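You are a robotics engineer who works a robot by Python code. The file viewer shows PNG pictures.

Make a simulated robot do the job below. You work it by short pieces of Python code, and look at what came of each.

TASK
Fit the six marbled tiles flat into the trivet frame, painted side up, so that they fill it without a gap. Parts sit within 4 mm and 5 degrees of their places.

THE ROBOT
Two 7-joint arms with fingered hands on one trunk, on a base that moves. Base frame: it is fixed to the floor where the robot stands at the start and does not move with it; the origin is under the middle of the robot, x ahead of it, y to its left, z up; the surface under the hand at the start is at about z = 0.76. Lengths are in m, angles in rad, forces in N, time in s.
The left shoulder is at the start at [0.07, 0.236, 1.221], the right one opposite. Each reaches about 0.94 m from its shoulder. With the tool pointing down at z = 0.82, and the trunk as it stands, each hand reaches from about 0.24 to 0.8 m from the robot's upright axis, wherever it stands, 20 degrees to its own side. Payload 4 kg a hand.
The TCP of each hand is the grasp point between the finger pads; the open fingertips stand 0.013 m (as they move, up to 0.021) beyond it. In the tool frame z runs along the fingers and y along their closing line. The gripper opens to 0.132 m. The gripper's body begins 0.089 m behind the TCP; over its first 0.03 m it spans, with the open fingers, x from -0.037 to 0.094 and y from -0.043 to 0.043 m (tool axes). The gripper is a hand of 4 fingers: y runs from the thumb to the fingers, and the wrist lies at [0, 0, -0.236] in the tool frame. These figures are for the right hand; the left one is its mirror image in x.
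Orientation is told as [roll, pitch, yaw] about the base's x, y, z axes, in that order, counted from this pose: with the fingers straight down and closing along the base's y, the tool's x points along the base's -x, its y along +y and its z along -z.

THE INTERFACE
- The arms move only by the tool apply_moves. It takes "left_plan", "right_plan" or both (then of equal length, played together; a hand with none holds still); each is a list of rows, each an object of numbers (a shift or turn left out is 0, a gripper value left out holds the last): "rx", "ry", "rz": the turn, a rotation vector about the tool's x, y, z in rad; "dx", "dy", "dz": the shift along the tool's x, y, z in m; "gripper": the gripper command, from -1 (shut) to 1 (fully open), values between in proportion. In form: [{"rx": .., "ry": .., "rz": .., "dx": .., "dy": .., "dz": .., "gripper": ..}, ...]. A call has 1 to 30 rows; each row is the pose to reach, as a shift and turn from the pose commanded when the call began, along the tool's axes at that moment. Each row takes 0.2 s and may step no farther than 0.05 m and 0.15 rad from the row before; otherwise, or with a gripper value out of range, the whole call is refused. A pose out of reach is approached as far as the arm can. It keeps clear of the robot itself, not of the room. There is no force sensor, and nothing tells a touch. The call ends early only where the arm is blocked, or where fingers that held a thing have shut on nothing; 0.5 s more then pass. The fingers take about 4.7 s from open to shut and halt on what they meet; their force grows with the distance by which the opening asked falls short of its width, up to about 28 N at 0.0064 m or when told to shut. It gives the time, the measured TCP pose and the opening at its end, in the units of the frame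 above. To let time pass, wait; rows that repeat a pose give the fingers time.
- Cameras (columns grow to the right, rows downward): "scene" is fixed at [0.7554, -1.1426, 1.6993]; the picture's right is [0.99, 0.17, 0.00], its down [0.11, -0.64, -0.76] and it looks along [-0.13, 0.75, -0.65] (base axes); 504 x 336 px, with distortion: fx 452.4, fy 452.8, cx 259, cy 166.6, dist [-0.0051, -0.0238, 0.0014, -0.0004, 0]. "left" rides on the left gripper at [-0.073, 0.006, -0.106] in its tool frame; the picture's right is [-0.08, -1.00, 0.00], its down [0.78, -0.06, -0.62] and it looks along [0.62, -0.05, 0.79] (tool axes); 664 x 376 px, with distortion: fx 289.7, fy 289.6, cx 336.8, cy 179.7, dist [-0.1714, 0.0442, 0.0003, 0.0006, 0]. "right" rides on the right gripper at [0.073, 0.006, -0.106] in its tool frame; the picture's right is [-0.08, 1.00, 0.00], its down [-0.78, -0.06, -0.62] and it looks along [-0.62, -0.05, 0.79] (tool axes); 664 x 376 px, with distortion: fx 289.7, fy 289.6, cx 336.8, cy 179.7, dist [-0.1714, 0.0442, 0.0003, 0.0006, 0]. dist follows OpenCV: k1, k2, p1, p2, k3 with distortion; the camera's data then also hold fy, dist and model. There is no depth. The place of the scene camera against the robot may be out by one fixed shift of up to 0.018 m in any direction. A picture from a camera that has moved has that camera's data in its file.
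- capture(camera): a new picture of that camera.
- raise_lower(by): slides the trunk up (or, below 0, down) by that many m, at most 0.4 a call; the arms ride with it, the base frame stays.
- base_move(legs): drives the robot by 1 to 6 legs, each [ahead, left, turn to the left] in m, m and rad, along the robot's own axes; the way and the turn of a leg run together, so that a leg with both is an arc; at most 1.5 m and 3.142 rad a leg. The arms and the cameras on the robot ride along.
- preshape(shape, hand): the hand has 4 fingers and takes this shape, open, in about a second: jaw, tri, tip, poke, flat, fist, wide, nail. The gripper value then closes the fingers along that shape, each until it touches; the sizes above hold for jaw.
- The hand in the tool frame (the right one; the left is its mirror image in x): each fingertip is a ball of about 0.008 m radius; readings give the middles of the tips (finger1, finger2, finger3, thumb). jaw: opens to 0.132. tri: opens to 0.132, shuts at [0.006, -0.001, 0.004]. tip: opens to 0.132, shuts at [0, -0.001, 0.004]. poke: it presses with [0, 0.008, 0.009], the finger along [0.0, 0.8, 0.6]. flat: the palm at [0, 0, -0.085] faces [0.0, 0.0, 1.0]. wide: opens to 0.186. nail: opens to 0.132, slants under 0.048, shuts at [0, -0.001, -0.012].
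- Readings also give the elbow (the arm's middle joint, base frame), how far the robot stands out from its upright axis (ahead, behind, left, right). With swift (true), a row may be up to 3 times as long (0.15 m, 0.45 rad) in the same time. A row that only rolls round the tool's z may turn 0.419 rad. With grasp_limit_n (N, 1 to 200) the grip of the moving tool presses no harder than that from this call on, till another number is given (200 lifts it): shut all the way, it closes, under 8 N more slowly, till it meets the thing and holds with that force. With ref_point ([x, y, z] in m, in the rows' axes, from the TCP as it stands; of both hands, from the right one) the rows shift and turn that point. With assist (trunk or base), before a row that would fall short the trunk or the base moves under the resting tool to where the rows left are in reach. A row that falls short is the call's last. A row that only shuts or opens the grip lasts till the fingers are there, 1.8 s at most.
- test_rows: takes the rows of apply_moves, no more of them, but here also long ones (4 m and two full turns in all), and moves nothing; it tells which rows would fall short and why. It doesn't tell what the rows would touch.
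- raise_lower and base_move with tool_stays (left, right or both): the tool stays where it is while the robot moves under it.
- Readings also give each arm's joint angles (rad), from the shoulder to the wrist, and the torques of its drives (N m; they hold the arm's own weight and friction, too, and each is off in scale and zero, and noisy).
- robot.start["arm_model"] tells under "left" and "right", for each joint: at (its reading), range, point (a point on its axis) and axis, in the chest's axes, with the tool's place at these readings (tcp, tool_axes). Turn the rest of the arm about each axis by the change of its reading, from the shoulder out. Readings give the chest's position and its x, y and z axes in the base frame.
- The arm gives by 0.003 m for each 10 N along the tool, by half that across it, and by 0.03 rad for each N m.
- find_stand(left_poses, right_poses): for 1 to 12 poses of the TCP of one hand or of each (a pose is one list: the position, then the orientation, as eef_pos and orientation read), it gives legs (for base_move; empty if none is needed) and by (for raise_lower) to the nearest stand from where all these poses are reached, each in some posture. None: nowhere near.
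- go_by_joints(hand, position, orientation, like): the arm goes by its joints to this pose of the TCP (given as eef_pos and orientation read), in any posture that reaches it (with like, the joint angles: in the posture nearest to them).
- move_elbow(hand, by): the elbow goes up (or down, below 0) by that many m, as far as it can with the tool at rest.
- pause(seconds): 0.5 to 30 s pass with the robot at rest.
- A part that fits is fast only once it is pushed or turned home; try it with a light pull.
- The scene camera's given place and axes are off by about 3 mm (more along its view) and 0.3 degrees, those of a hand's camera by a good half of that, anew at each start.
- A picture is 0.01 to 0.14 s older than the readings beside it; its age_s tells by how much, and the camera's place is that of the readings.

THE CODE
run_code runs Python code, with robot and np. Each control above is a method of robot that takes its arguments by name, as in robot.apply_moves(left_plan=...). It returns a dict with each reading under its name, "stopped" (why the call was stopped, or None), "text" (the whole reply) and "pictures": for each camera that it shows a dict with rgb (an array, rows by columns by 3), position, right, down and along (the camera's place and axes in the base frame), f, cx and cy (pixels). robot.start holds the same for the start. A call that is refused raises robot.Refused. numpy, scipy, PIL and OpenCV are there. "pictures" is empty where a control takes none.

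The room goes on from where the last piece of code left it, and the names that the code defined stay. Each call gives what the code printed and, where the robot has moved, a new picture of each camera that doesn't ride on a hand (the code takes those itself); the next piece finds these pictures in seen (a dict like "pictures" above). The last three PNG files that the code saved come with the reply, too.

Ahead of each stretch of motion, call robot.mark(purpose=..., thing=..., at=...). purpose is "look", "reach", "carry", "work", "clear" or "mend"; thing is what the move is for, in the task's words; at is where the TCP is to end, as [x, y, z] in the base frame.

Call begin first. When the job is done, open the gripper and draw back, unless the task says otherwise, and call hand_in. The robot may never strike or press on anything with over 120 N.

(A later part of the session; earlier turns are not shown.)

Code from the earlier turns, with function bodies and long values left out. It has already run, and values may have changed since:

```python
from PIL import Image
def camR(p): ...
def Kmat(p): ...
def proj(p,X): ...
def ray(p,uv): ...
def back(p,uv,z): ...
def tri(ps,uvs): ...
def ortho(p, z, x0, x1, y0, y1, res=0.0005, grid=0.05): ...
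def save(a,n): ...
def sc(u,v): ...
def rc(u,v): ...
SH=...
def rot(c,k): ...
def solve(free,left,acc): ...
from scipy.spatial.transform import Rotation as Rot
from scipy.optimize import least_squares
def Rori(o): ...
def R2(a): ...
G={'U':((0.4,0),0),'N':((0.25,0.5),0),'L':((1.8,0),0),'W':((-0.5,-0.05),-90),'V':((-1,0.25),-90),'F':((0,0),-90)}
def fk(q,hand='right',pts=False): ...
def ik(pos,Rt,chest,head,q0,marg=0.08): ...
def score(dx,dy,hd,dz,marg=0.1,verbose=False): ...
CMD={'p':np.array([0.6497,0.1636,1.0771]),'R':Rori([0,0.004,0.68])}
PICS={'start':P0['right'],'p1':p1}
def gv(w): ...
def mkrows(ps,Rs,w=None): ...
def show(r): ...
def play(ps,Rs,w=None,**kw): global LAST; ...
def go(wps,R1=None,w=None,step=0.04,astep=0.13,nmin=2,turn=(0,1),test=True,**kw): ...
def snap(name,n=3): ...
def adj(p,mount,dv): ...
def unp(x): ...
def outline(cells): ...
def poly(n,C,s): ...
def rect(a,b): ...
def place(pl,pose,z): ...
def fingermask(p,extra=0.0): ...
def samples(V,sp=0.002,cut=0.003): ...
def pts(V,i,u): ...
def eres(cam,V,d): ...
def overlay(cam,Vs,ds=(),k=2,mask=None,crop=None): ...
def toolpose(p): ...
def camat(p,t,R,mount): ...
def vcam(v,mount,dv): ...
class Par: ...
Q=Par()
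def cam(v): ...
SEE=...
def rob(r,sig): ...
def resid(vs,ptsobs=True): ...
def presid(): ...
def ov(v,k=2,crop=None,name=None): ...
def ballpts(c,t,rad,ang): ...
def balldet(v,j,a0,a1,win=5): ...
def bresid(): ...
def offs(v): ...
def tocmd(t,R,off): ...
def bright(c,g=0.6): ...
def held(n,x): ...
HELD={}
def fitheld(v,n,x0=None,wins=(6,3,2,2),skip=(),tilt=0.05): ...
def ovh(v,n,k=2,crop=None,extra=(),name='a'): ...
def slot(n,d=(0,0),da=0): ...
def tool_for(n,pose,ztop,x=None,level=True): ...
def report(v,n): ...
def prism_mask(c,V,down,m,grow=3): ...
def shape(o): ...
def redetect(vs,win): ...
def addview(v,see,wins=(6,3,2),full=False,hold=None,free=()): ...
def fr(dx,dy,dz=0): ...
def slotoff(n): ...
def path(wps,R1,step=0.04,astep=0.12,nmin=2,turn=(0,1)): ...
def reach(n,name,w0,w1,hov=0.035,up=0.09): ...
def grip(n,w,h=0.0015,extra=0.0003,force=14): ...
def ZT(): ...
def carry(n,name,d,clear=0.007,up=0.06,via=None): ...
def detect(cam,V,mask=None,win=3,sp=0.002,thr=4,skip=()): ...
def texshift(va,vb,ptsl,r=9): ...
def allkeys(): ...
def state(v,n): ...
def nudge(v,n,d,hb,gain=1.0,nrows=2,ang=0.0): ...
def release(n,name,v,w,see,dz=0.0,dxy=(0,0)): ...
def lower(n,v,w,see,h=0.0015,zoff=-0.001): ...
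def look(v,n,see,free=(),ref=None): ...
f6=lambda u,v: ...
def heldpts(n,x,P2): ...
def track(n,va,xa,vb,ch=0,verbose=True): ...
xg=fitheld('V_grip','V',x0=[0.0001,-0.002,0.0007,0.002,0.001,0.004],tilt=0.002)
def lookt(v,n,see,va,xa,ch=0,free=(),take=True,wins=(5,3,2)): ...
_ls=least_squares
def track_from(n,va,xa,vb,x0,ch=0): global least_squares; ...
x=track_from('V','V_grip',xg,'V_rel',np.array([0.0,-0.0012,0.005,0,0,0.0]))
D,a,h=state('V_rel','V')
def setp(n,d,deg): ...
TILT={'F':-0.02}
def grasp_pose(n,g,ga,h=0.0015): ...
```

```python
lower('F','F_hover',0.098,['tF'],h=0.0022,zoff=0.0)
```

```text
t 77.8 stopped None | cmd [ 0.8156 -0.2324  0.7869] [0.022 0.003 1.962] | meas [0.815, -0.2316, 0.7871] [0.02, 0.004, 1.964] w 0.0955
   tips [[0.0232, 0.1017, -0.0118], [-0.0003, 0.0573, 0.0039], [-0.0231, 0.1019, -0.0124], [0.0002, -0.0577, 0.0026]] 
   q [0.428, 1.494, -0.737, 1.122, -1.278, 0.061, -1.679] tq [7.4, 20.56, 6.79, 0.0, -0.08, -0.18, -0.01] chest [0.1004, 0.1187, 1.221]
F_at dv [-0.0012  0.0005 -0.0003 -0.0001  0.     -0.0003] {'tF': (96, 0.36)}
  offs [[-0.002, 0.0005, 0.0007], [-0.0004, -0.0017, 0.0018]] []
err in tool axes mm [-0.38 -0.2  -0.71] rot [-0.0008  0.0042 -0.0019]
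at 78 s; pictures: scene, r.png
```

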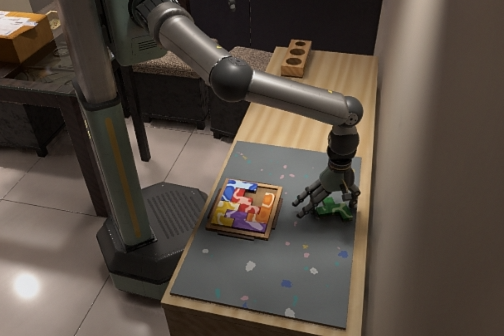

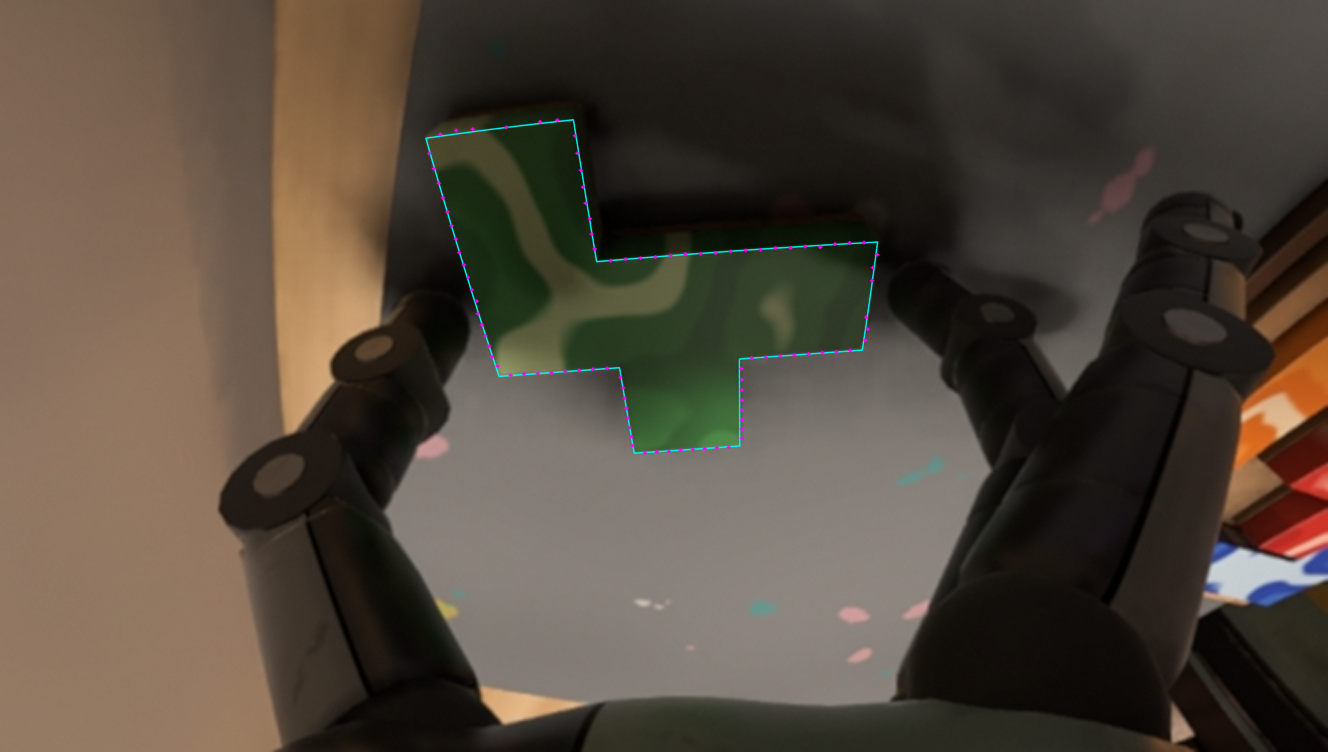

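```python
HELD['F']=np.array([0.0003,-0.001,0.002,0.02,-0.003,0.002])
grip('F',0.098,h=0.0022,force=11)
```

```text
t 79.4 stopped None | cmd [ 0.8156 -0.2328  0.7862] [0.022 0.003 1.962] | meas [0.8142, -0.2322, 0.7856] [0.02, 0.004, 1.964] w 0.0825
   tips [[0.0229, 0.0929, -0.0045], [0.0, 0.0476, 0.005], [-0.023, 0.0888, -0.0013], [0.0, -0.0518, 0.0038]] 
   q [0.428, 1.492, -0.737, 1.117, -1.278, 0.061, -1.684] tq [6.77, 20.56, 6.97, -0.17, 0.04, -0.1, -0.01] chest [0.1003, 0.1188, 1.221]
held F [ 0.0002 -0.0015  0.0023  0.0172 -0.0039 -0.0006] sd [0.0002 0.0001 0.0003 0.0043 0.0037 0.0027] res 0.31 120
at 79 s; pictures: scene, r.png
```

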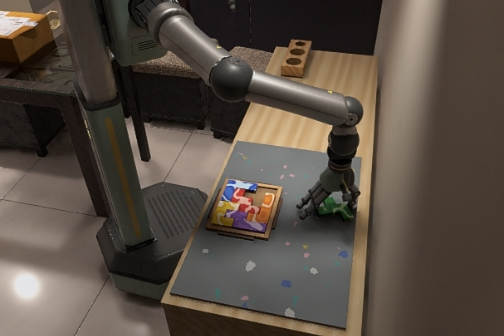

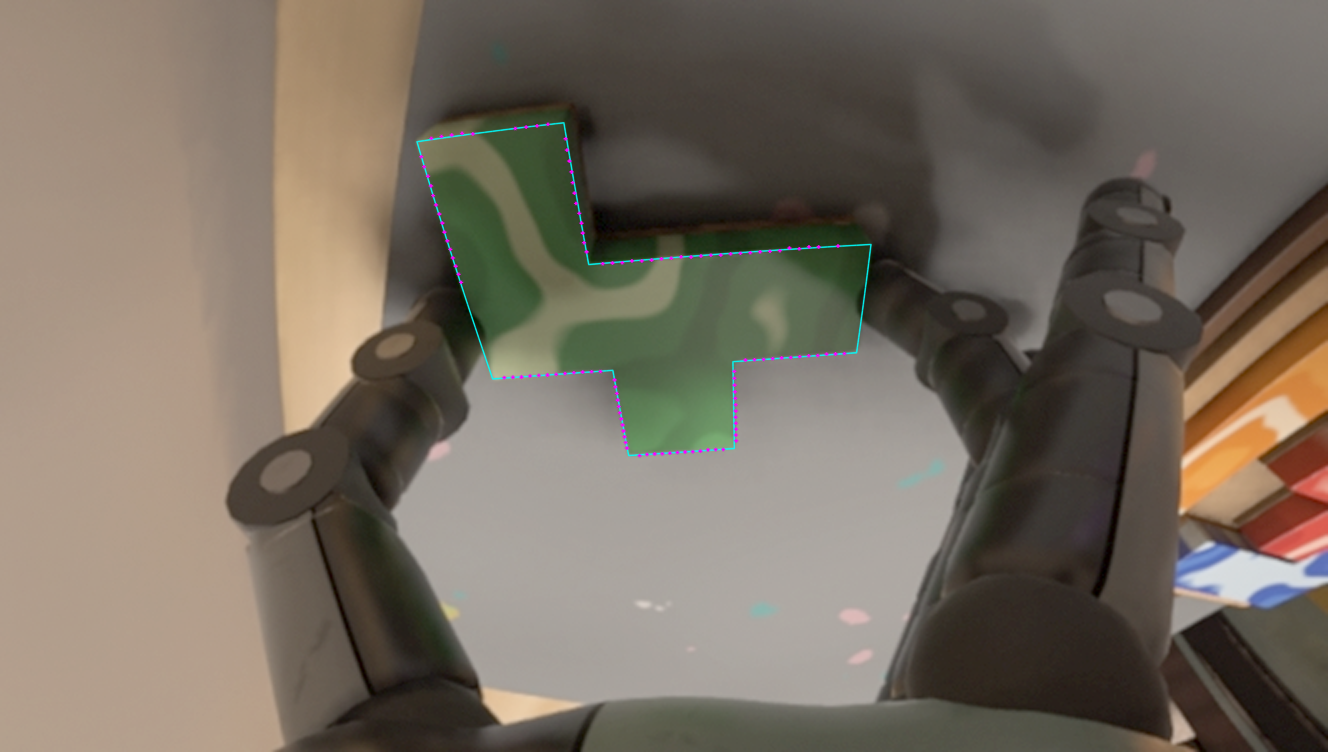

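```python
xF=PICS['F_grip']['held'].copy(); HELD['F']=xF.copy()
OFF=(np.array([-0.002,0.0003,0.0]),np.array([0.001,0.001,-0.002]))
t,R=tool_for('F',slot('F',(-0.2,-0.3)),ZT()+Q['T']+0.007,level=True); tc,Rc=tocmd(t,R,OFF)
robot.mark(purpose='carry',thing='green tile',at=(t-[0,0,0.012]).tolist())
ps,Rs=path([CMD['p']+[0,0,0.04],CMD['p']+[0,0,0.06],tc+[0,0,0.03],tc],Rc,step=0.04,astep=0.135,turn=(0.15,0.93))
tt=robot.test_rows(right_plan=mkrows(ps,Rs)); print(len(ps),tt['text']); assert 'every row is in reach' in tt['text']
r=play(ps,Rs)
lookt('F_over','F',['fi','fo','pW','pL','pV','pU'],'F_grip',xF)
```

```text
20 every row is in reach
right fingertips at the last pose, as now bent (base frame): [[0.405, -0.602, 0.818], [0.384, -0.556, 0.809], [0.359, -0.595, 0.815], [0.39, -0.455, 0.808]]
t 83.8 stopped None | cmd [ 0.3891 -0.5085  0.8143] [0.018 0.005 3.09 ] | meas [0.3864, -0.5085, 0.8131] [0.016, 0.002, 3.089] w 0.0906
   tips [[0.0232, 0.0796, 0.0039], [0.0, 0.0476, 0.005], [-0.0235, 0.0786, 0.002], [-0.0003, -0.0527, 0.0039]] 
   q [0.606, 2.211, -2.443, 1.677, 0.152, 0.391, -2.827] tq [-9.99, 15.87, -1.77, -3.57, -0.04, -0.23, -0.06] chest [0.099, 0.1175, 1.2208]
track F_over 33 [ 0.33 -1.81  1.49 30.52 -4.14 -1.16] cost/blk 0.029
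F_over dv [0. 0. 0. 0. 0. 0.] {} offs [[-0.0031, 0.0003, -0.0013], [0.0019, 0.0027, -0.0012]]
tile off slot (frame axes, mm) [-200.99 -299.73] angle deg 0.08 bottom over rim mm [13.9 14.7 14.7 15.1 15.2 14.8 14.8 14.4 14.4 14. ]
  tip bottoms over rim [20.9 19.2 22.7 17.4]
at 84 s; pictures: scene, r.png, a.png
```

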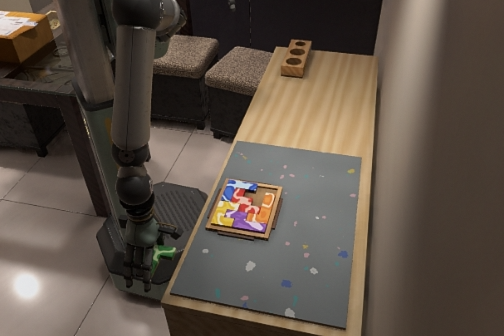

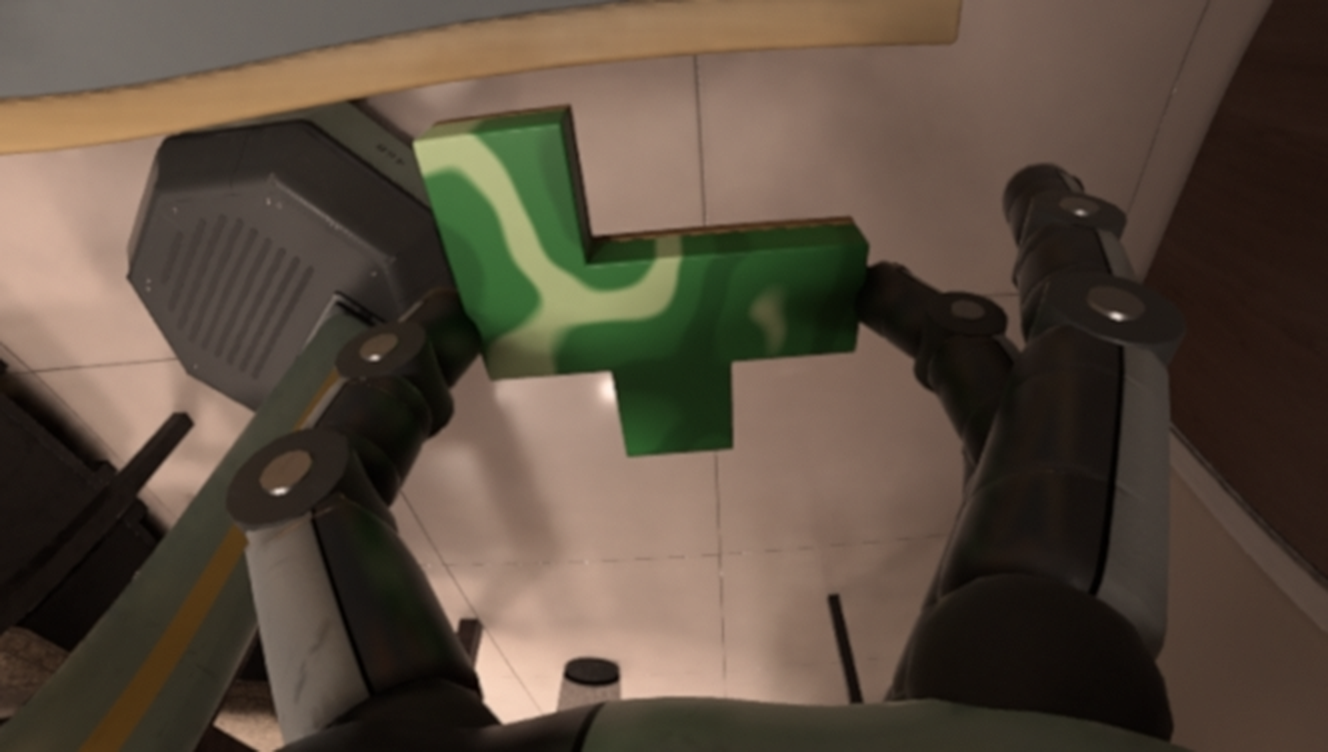

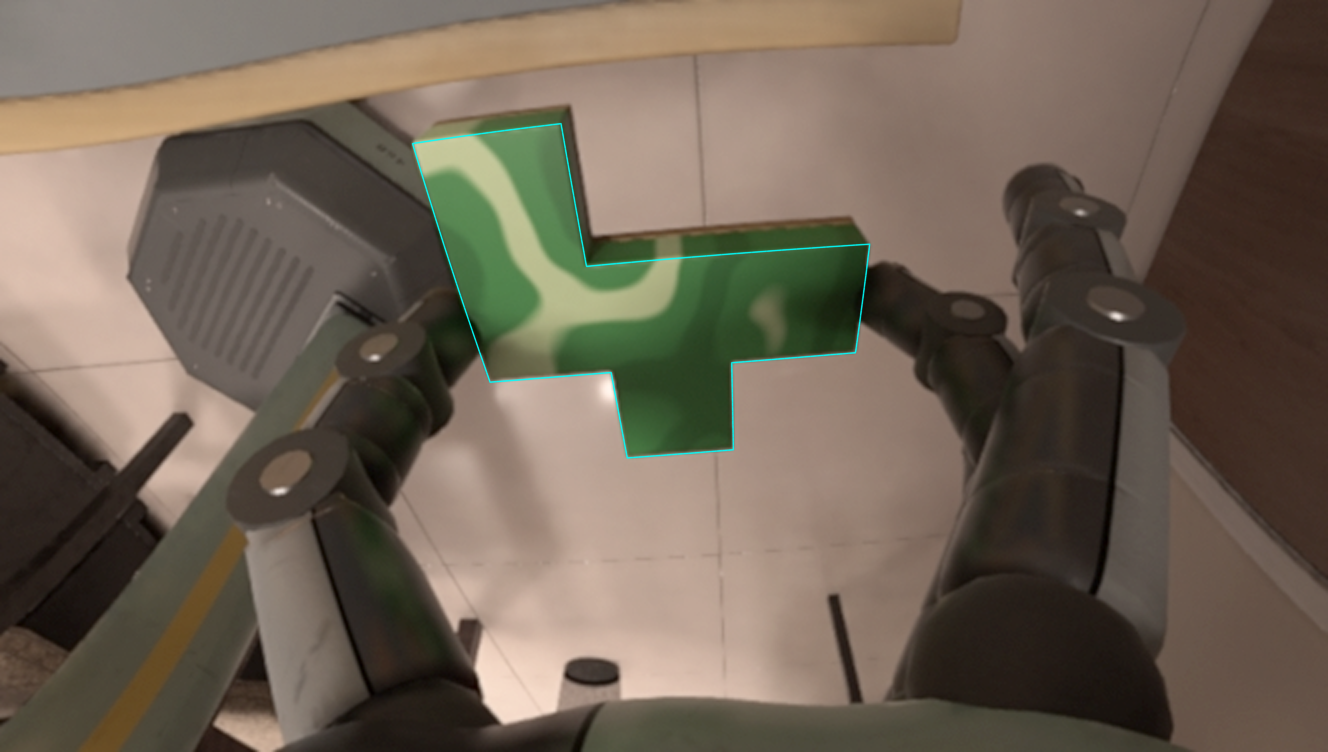

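```python
t,R=tool_for('F',slot('F',(-0.0002,-0.0003)),ZT()+Q['T']+0.007,level=True); tc,Rc=tocmd(t,R,OFF); print(t)
assert np.linalg.norm(t[:2]-[0.603,-0.219])<0.006
robot.mark(purpose='mend',thing='green tile',at=t.tolist())
ps,Rs=path([CMD['p']+[0.03,0.02,0.015],tc+[-0.01,-0.015,0.03],tc],Rc,step=0.04,astep=0.135)
tt=robot.test_rows(right_plan=mkrows(ps,Rs)); print(len(ps),tt['text']); assert 'every row is in reach' in tt['text']
r=play(ps,Rs)
lookt('F_over','F',['fi','fo','pW','pL','pV','pU'],'F_grip',xF)
```

```text
[ 0.60238623 -0.21981259  0.81352037]
14 every row is in reach
right fingertips at the last pose, as now bent (base frame): [[0.621, -0.3, 0.811], [0.6, -0.268, 0.809], [0.575, -0.296, 0.812], [0.605, -0.167, 0.808]]
t 87.0 stopped None | cmd [ 0.6044 -0.2201  0.8135] [0.031 0.005 3.09 ] | meas [0.6026, -0.2214, 0.8141] [0.027, 0.004, 3.088] w 0.0906
   tips [[0.0232, 0.0796, 0.0039], [0.0, 0.0476, 0.005], [-0.0235, 0.0786, 0.002], [-0.0003, -0.0527, 0.0039]] 
   q [0.257, 2.114, -1.265, 2.122, -0.531, 0.03, -2.257] tq [0.78, 17.17, 3.27, -0.49, -0.07, -0.2, -0.06] chest [0.0986, 0.12, 1.2206]
track F_over 33 [ 0.32 -1.83  1.44 31.05 -1.69  1.  ] cost/blk 0.03
F_over dv [-0.0001  0.0009  0.0003  0.0002 -0.0002  0.0003] {'fi': (28, 0.4), 'fo': (111, 0.12), 'pW': (46, 0.94), 'pL': (88, 0.38), 'pV': (74, 0.44), 'pU': (40, 0.23)} offs [[-0.0017, -0.0008, 0.0002], [0.0049, 0.001, -0.0017]]
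tile off slot (frame axes, mm) [ 0.13 -1.39] angle deg -0.1 bottom over rim mm [15.1 15.4 15.5 15.6 15.5 15.3 15.3 15.1 15.2 15.1]
  tip bottoms over rim [22.5 20.4 24.2 17.6]
at 87 s; pictures: scene, r.png, a.png
```

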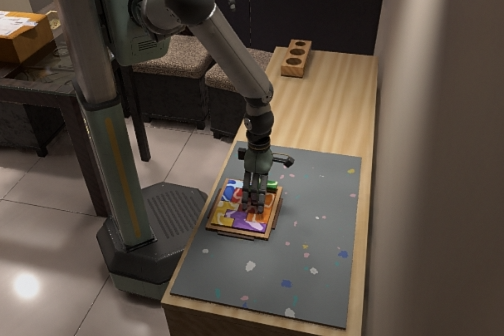

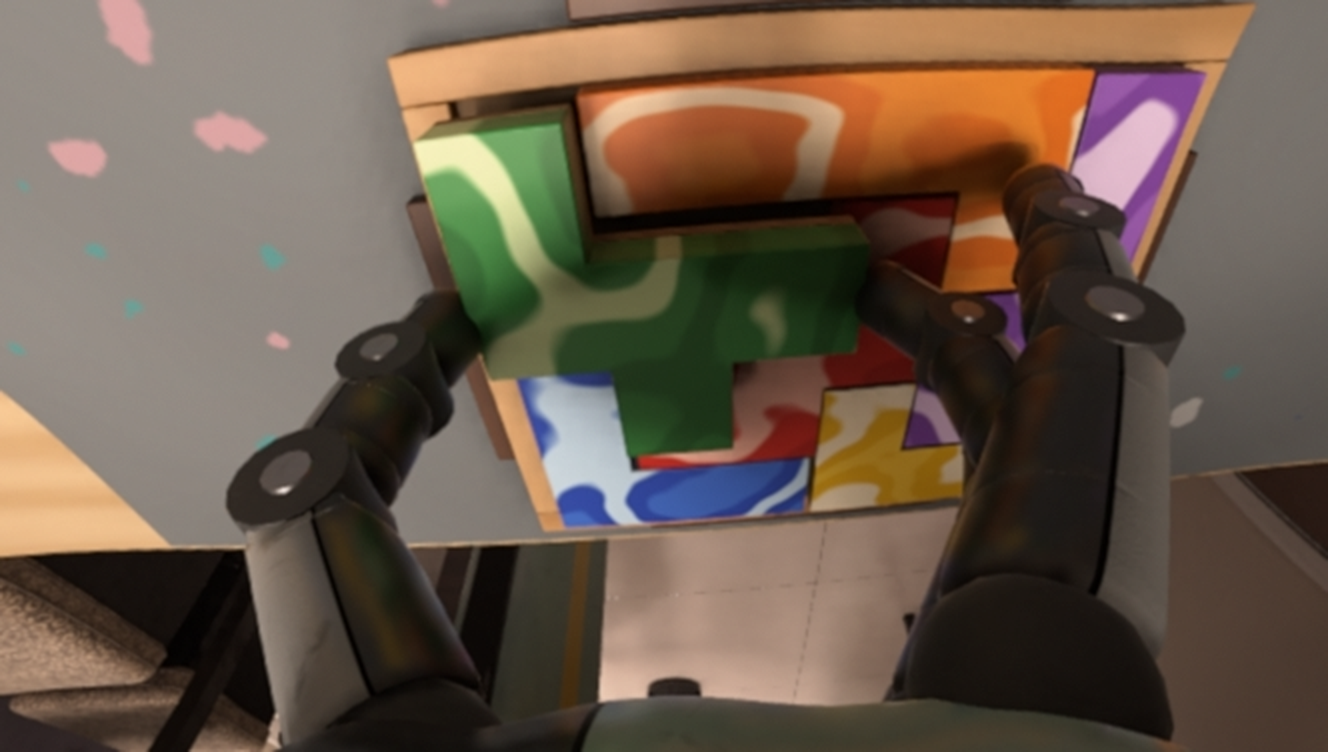

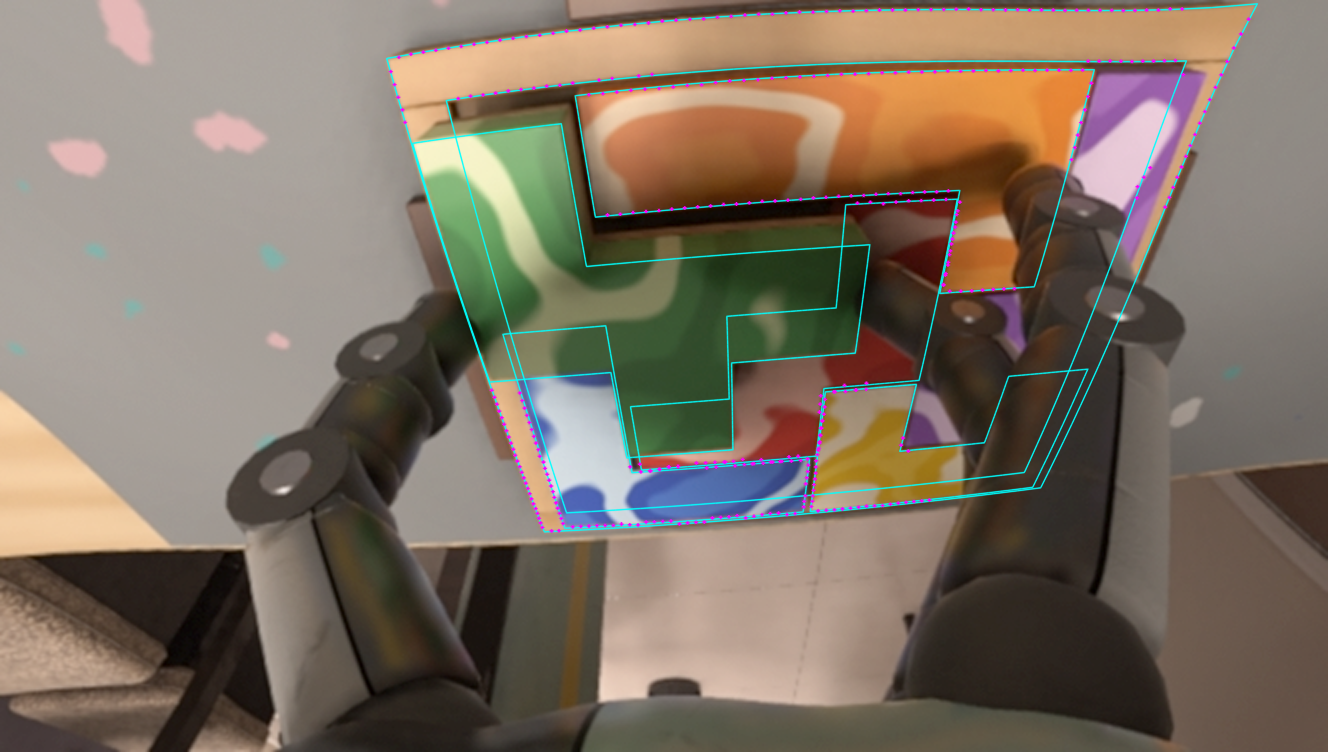

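```python
robot.mark(purpose='carry',thing='green tile',at=(t-[0,0,0.012]).tolist())
nudge('F_over','F',(0.0,-0.0003),0.0100,nrows=3,gain=0.4)
lookt('F_2','F',['fi','fo','pW','pL','pV','pU'],'F_grip',xF)
```

```text
nudge mm [-0.05  0.44] -5.3 deg 0.0
t 87.7 stopped None | cmd [ 0.6044 -0.2197  0.8082] [0.031 0.005 3.09 ] | meas [0.6038, -0.2203, 0.8085] [0.027, 0.004, 3.088] w 0.0906
   tips [[0.0232, 0.0796, 0.0039], [0.0, 0.0476, 0.005], [-0.0235, 0.0786, 0.002], [-0.0003, -0.0527, 0.0039]] 
   q [0.251, 2.098, -1.265, 2.117, -0.529, 0.019, -2.257] tq [0.39, 16.93, 4.13, -0.72, -0.14, -0.17, -0.02] chest [0.0986, 0.12, 1.2206]
track F_2 33 [ 0.3  -1.84  1.48 29.74 -1.47  0.79] cost/blk 0.03
F_2 dv [-0.0004  0.0008  0.0002  0.0004  0.0005  0.0003] {'fi': (26, 0.4), 'fo': (114, 0.12), 'pW': (47, 0.88), 'pL': (93, 0.44), 'pV': (76, 0.4), 'pU': (38, 0.25)} offs [[-0.0018, 0.0005, 0.0004], [0.0053, 0.0018, -0.0012]]
tile off slot (frame axes, mm) [-0.06  0.42] angle deg -0.06 bottom over rim mm [10.1 10.3 10.3 10.4 10.3 10.2 10.2 10.1 10.1 10. ]
  tip bottoms over rim [17.4 15.3 19.1 12.5]
at 88 s; pictures: scene, r.png, a.png
```

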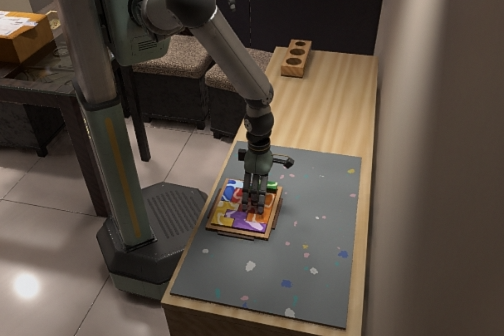

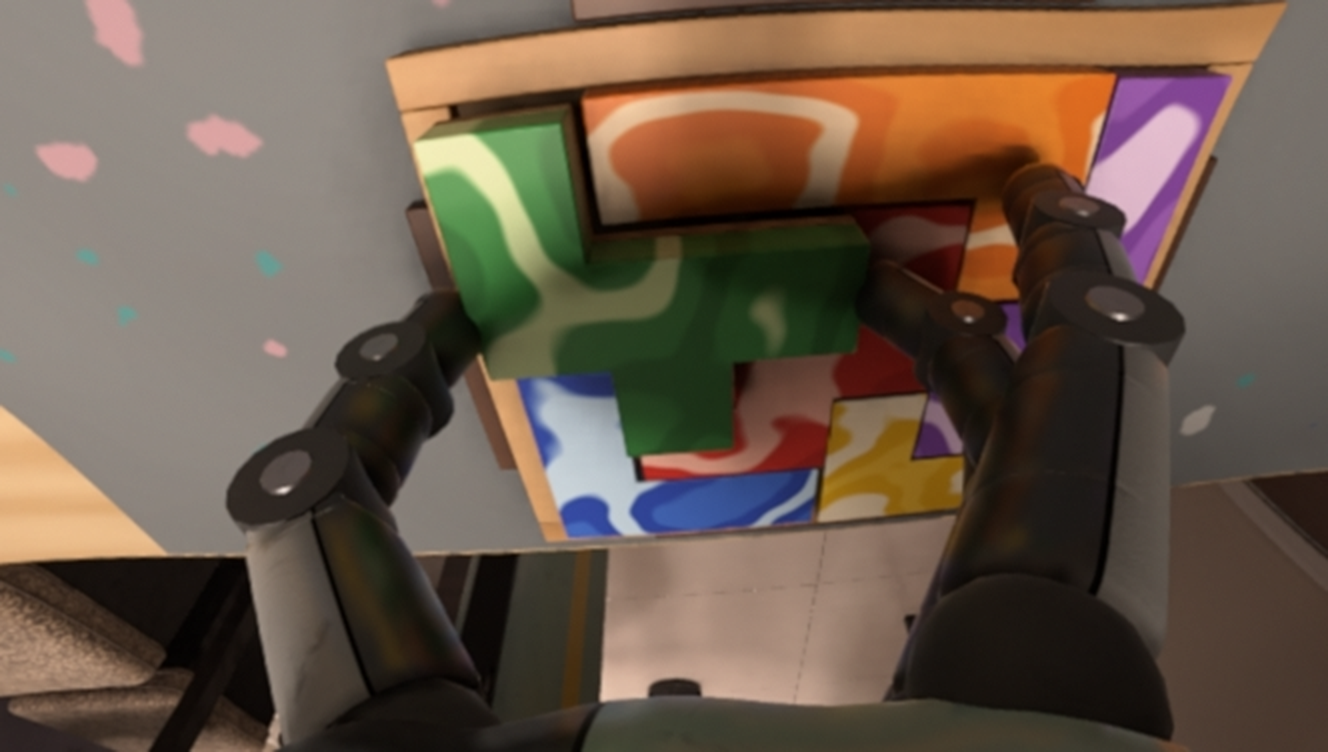

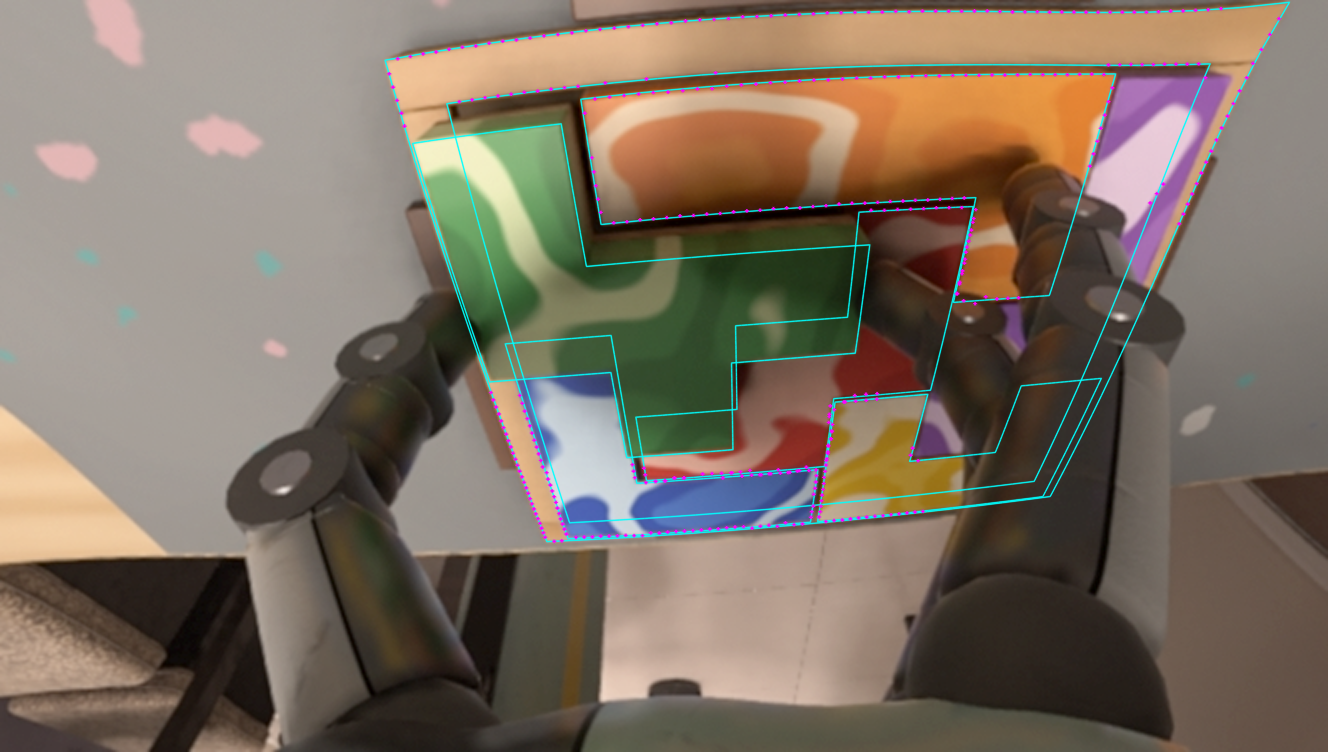

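```python
p0=CMD['p'].copy()
r=play([p0+fr(0.0001,-0.0005,-0.002),p0+fr(0.0001,-0.0006,-0.0045),p0+fr(0.0001,-0.0006,-0.0062)],[CMD['R']]*3)
lookt('F_3','F',['fi','fo','pW','pL','pV','pU'],'F_grip',xF)
```

```text
t 88.6 stopped None | cmd [ 0.6044 -0.2203  0.802 ] [0.031 0.005 3.09 ] | meas [0.602, -0.2196, 0.8029] [0.027, 0.004, 3.088] w 0.0906
   tips [[0.0232, 0.0796, 0.0039], [0.0, 0.0476, 0.005], [-0.0235, 0.0786, 0.002], [-0.0003, -0.0527, 0.0039]] 
   q [0.248, 2.082, -1.272, 2.108, -0.522, 0.01, -2.26] tq [0.67, 17.39, 3.24, -0.24, -0.04, -0.22, -0.01] chest [0.0986, 0.12, 1.2206]
track F_3 33 [ 0.3  -1.84  1.46 29.24  0.72  1.27] cost/blk 0.03
F_3 dv [ 0.0004 -0.0003 -0.0005  0.0003  0.001   0.0006] {'fi': (26, 0.46), 'fo': (126, 0.13), 'pW': (47, 0.84), 'pL': (63, 0.41), 'pV': (81, 0.35), 'pU': (39, 0.24)} offs [[-0.0022, 0.0005, 0.0003], [0.0052, 0.0024, -0.0013]]
tile off slot (frame axes, mm) [-0.43 -0.22] angle deg -0.09 bottom over rim mm [3.8 4.  4.1 4.2 4.  3.9 3.8 3.7 3.8 3.7]
  tip bottoms over rim [11.   9.  12.8  6.2]
at 89 s; pictures: scene, r.png, a.png
```

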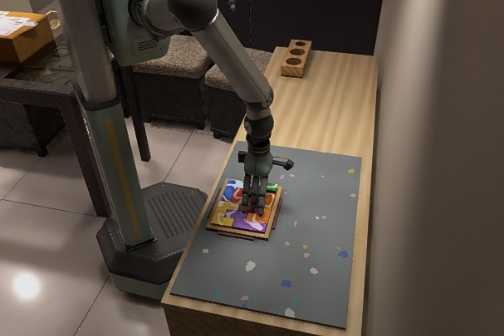

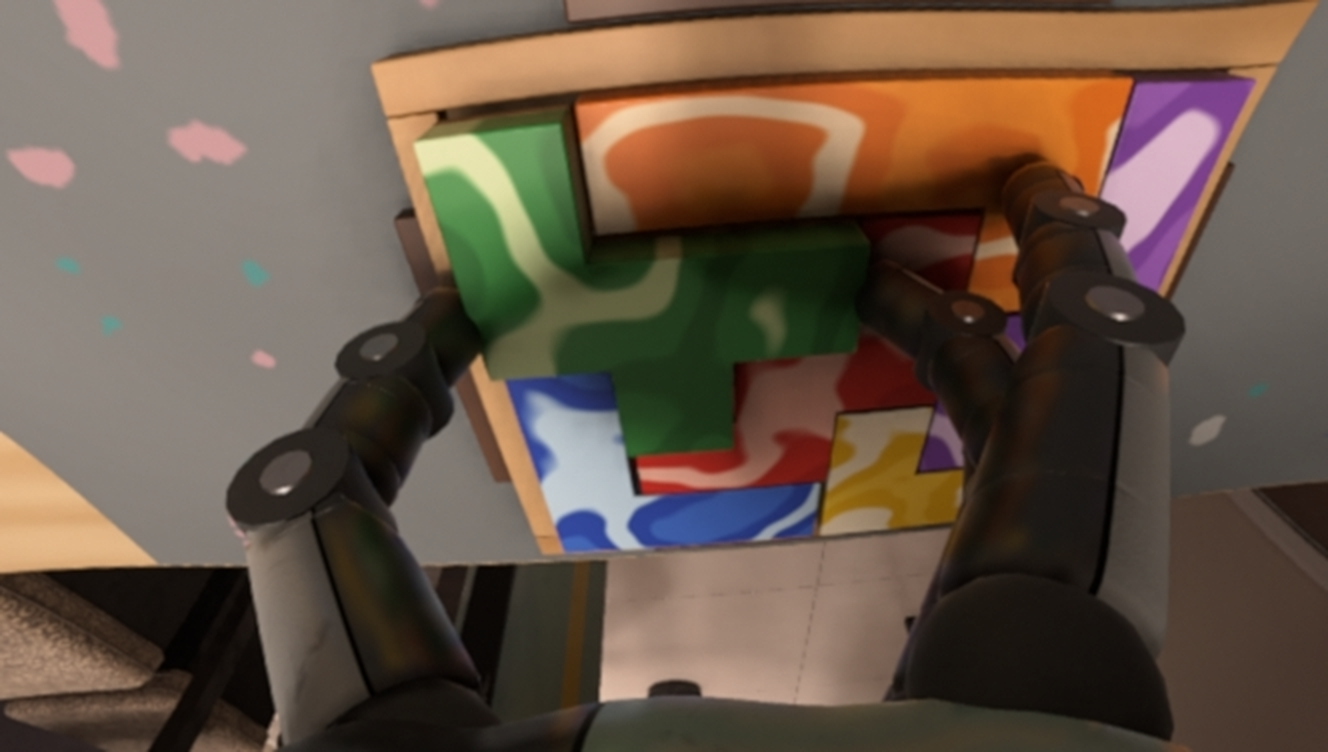

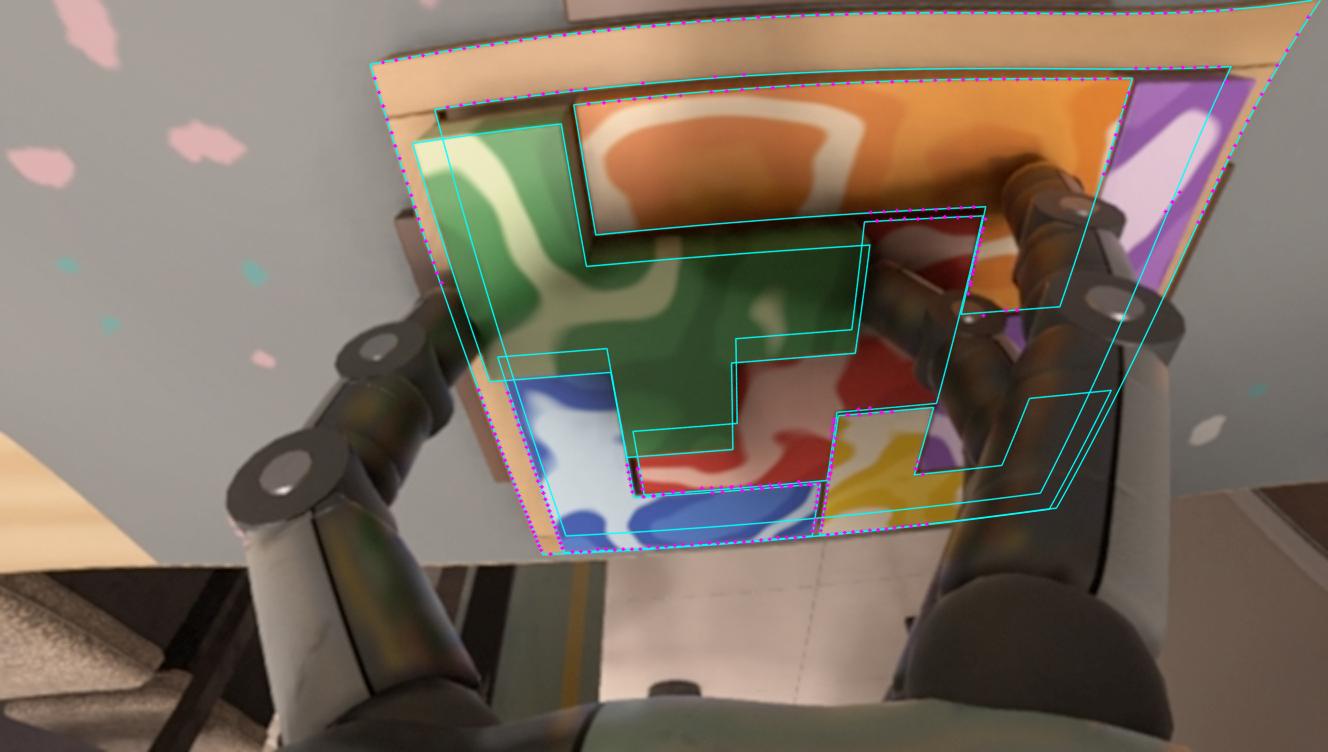

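```python
robot.mark(purpose='clear',thing='green tile',at=CMD['p'].tolist())
r=play([CMD['p'].copy()],[CMD['R']],w=0.099)
snap('F_rel'); Q.add('pF',slot('F',(-0.0004,-0.0004)),[.002,.002,.02])
addview('F_rel',['fi','fo','pL','pV','pU','pF'],wins=(4,2,1.5))
x=track_from('F','F_grip',xF,'F_rel',HELD['F']+[0,-0.0003,0.0112,0,0,0]); PICS['F_rel']['held']=x; report('F_rel','F')
save(overlay(bright(cam('F_rel'),0.75),[],[],k=3,crop=(160,0,664,300)),'a.png')
```

```text
t 89.9 stopped None | cmd [ 0.6044 -0.2203  0.802 ] [0.031 0.005 3.09 ] | meas [0.6022, -0.2196, 0.8031] [0.027, 0.004, 3.088] w 0.1043
   tips [[0.0224, 0.0963, -0.0075], [-0.0007, 0.0575, 0.0046], [-0.0231, 0.0934, -0.0043], [-0.0002, -0.0602, 0.0024]] 
   q [0.248, 2.082, -1.272, 2.108, -0.522, 0.01, -2.26] tq [1.25, 17.77, 3.38, 0.01, -0.1, -0.09, -0.03] chest [0.0985, 0.1201, 1.2206]
F_rel dv [ 0.0002 -0.0001 -0.0005 -0.0005  0.0005  0.0011] {'fi': (24, 0.36), 'fo': (127, 0.16), 'pL': (93, 0.32), 'pV': (104, 0.46), 'pU': (50, 0.2), 'pF': (95, 0.7)}
  offs [[-0.0022, 0.0007, 0.0004], [0.0044, 0.0018, -0.0007]] []
track F_rel 33 [ 0.62 -1.38 12.89 29.56 -3.37  6.96] cost/blk 0.027
tile off slot (frame axes, mm) [-0.04 -0.75] angle deg -0.39 bottom over rim mm [-7.5 -7.3 -7.3 -7.3 -7.3 -7.3 -7.3 -7.4 -7.4 -7.5]
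  tip bottoms over rim [23.1  9.9 19.7  7.6]
at 90 s; pictures: scene, r.png, a.png
```

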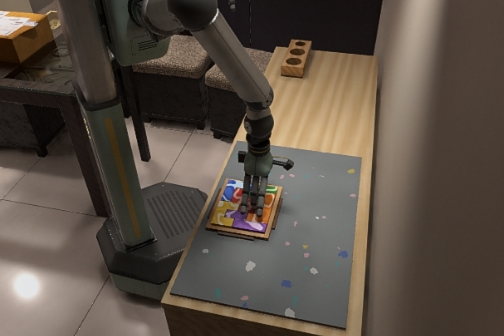

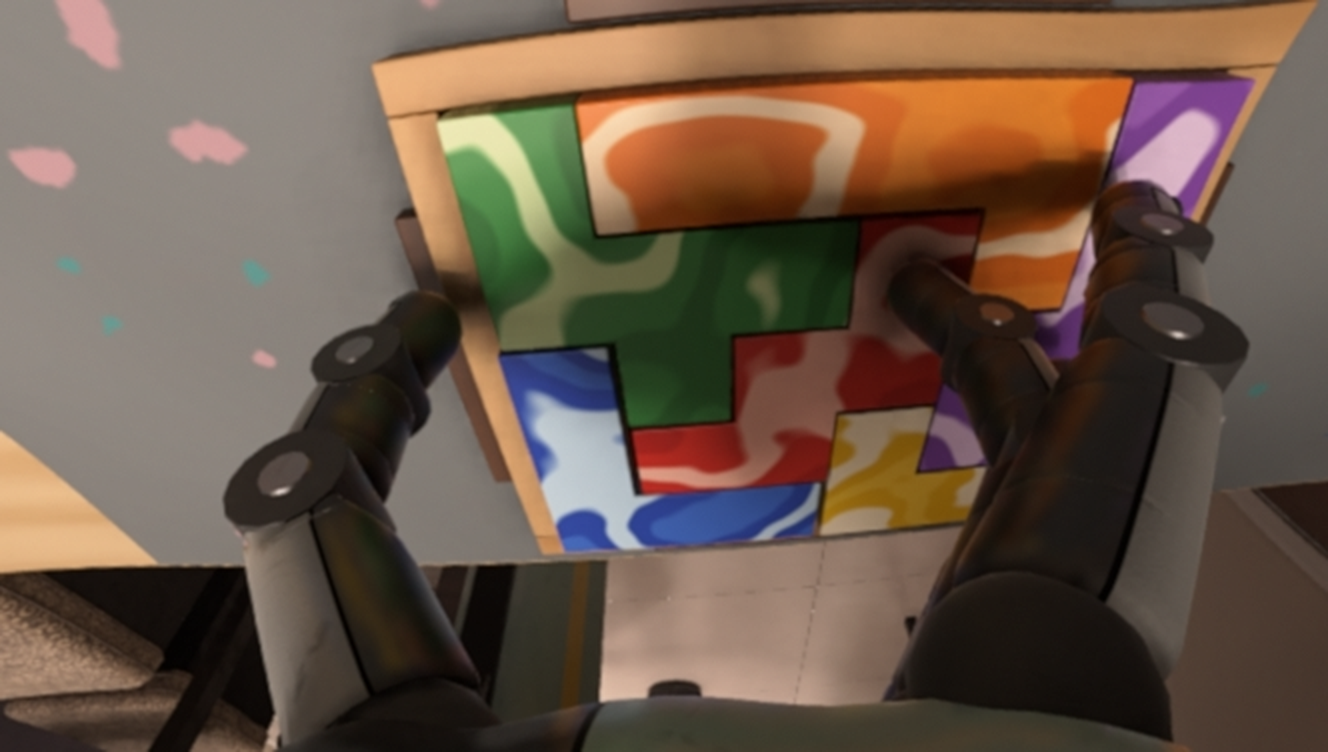

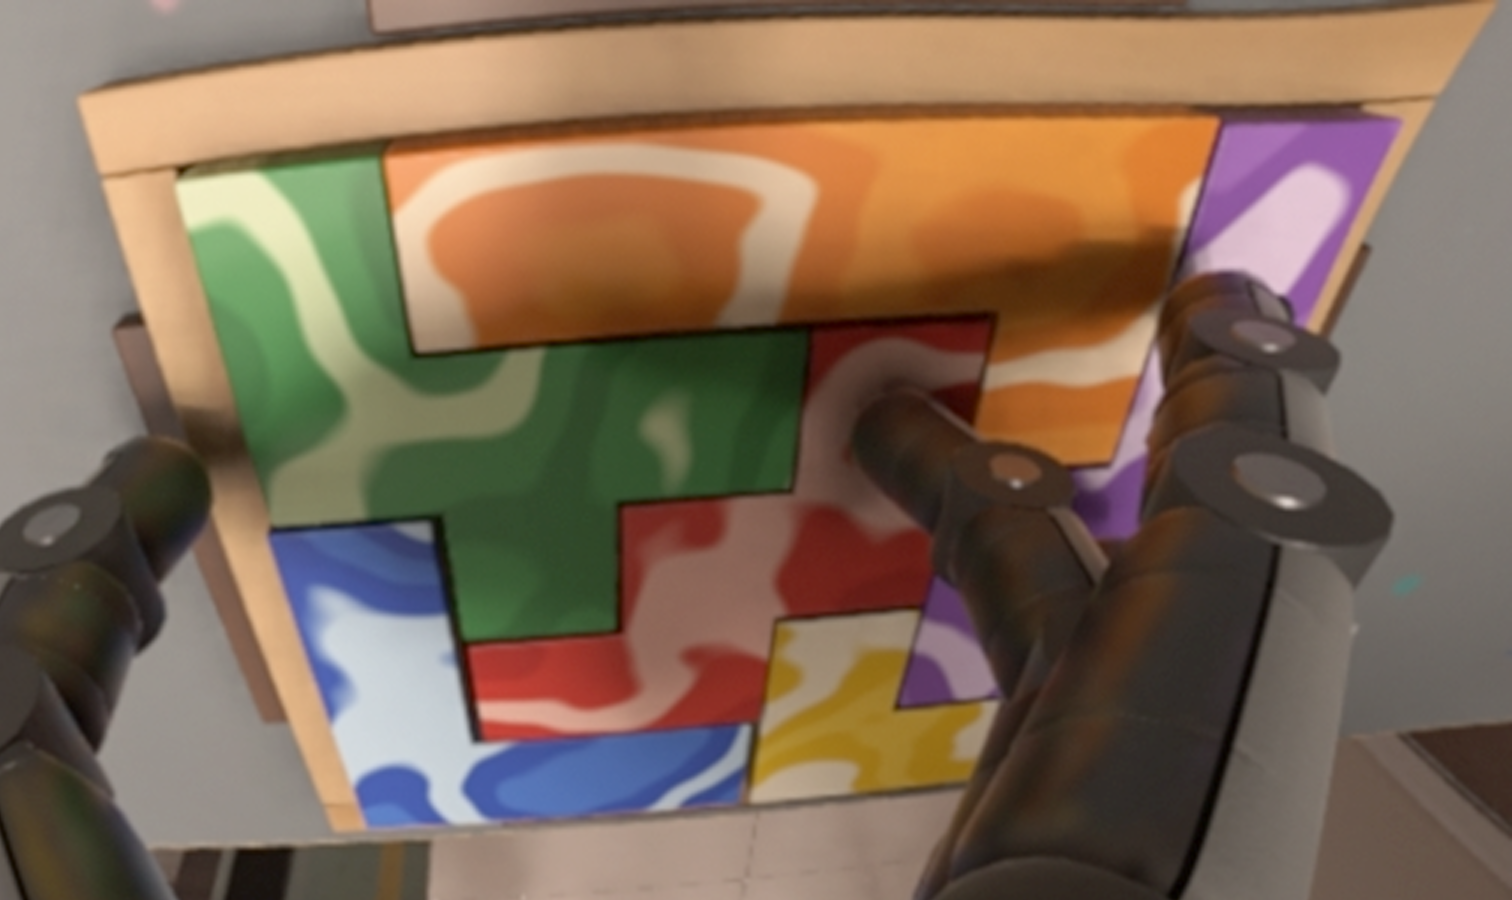

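```python
pe=CMD['p']+[0.0,-0.02,0.15]
robot.mark(purpose='clear',thing='trivet frame',at=pe.tolist())
ps,Rs=path([CMD['p']+[0,0,0.08],pe],CMD['R'],step=0.04)
r=play(ps,Rs,w=[None]+[0.132]*(len(ps)-1))
snap('end'); addview('end',['fo','pU','pN','pL','pW','pV','pF'],wins=(4,2,1.5))
save(overlay(cam('end'),[place(poly(n,Q['C'],0),slot(n),ZT()) for n in SH],[],k=5,crop=(240,0,500,200)),'a.png')
s=robot.capture(camera='scene')['pictures']['scene']
Image.fromarray(s['rgb']).crop((195,165,305,250)).resize((1320,1020),Image.BICUBIC).save('s.png')
```

```text
t 91.6 stopped None | cmd [ 0.6044 -0.2403  0.952 ] [0.031 0.005 3.09 ] | meas [0.6025, -0.2407, 0.9529] [0.028, 0.005, 3.087] w 0.1319
   tips [[0.0225, 0.1012, -0.01], [0.0007, 0.0743, 0.0056], [-0.0236, 0.0995, -0.0108], [0.0004, -0.0758, 0.0036]] 
   q [0.375, 2.47, -1.175, 2.208, -0.66, 0.335, -2.297] tq [-1.21, 14.18, 3.96, -2.35, -0.1, 0.0, -0.08] chest [0.0999, 0.119, 1.2215]
end dv [-0.      0.0009 -0.0005  0.0012  0.0011  0.001 ] {'fo': (182, 0.1), 'pU': (105, 0.22), 'pN': (102, 0.61), 'pL': (108, 0.34), 'pW': (97, 0.6), 'pV': (105, 0.31), 'pF': (95, 0.65)}
  offs [[-0.0013, -0.0001, 0.0005], [0.0037, 0.0004, -0.001]] []
at 92 s; pictures: scene, r.png, a.png, s.png
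```

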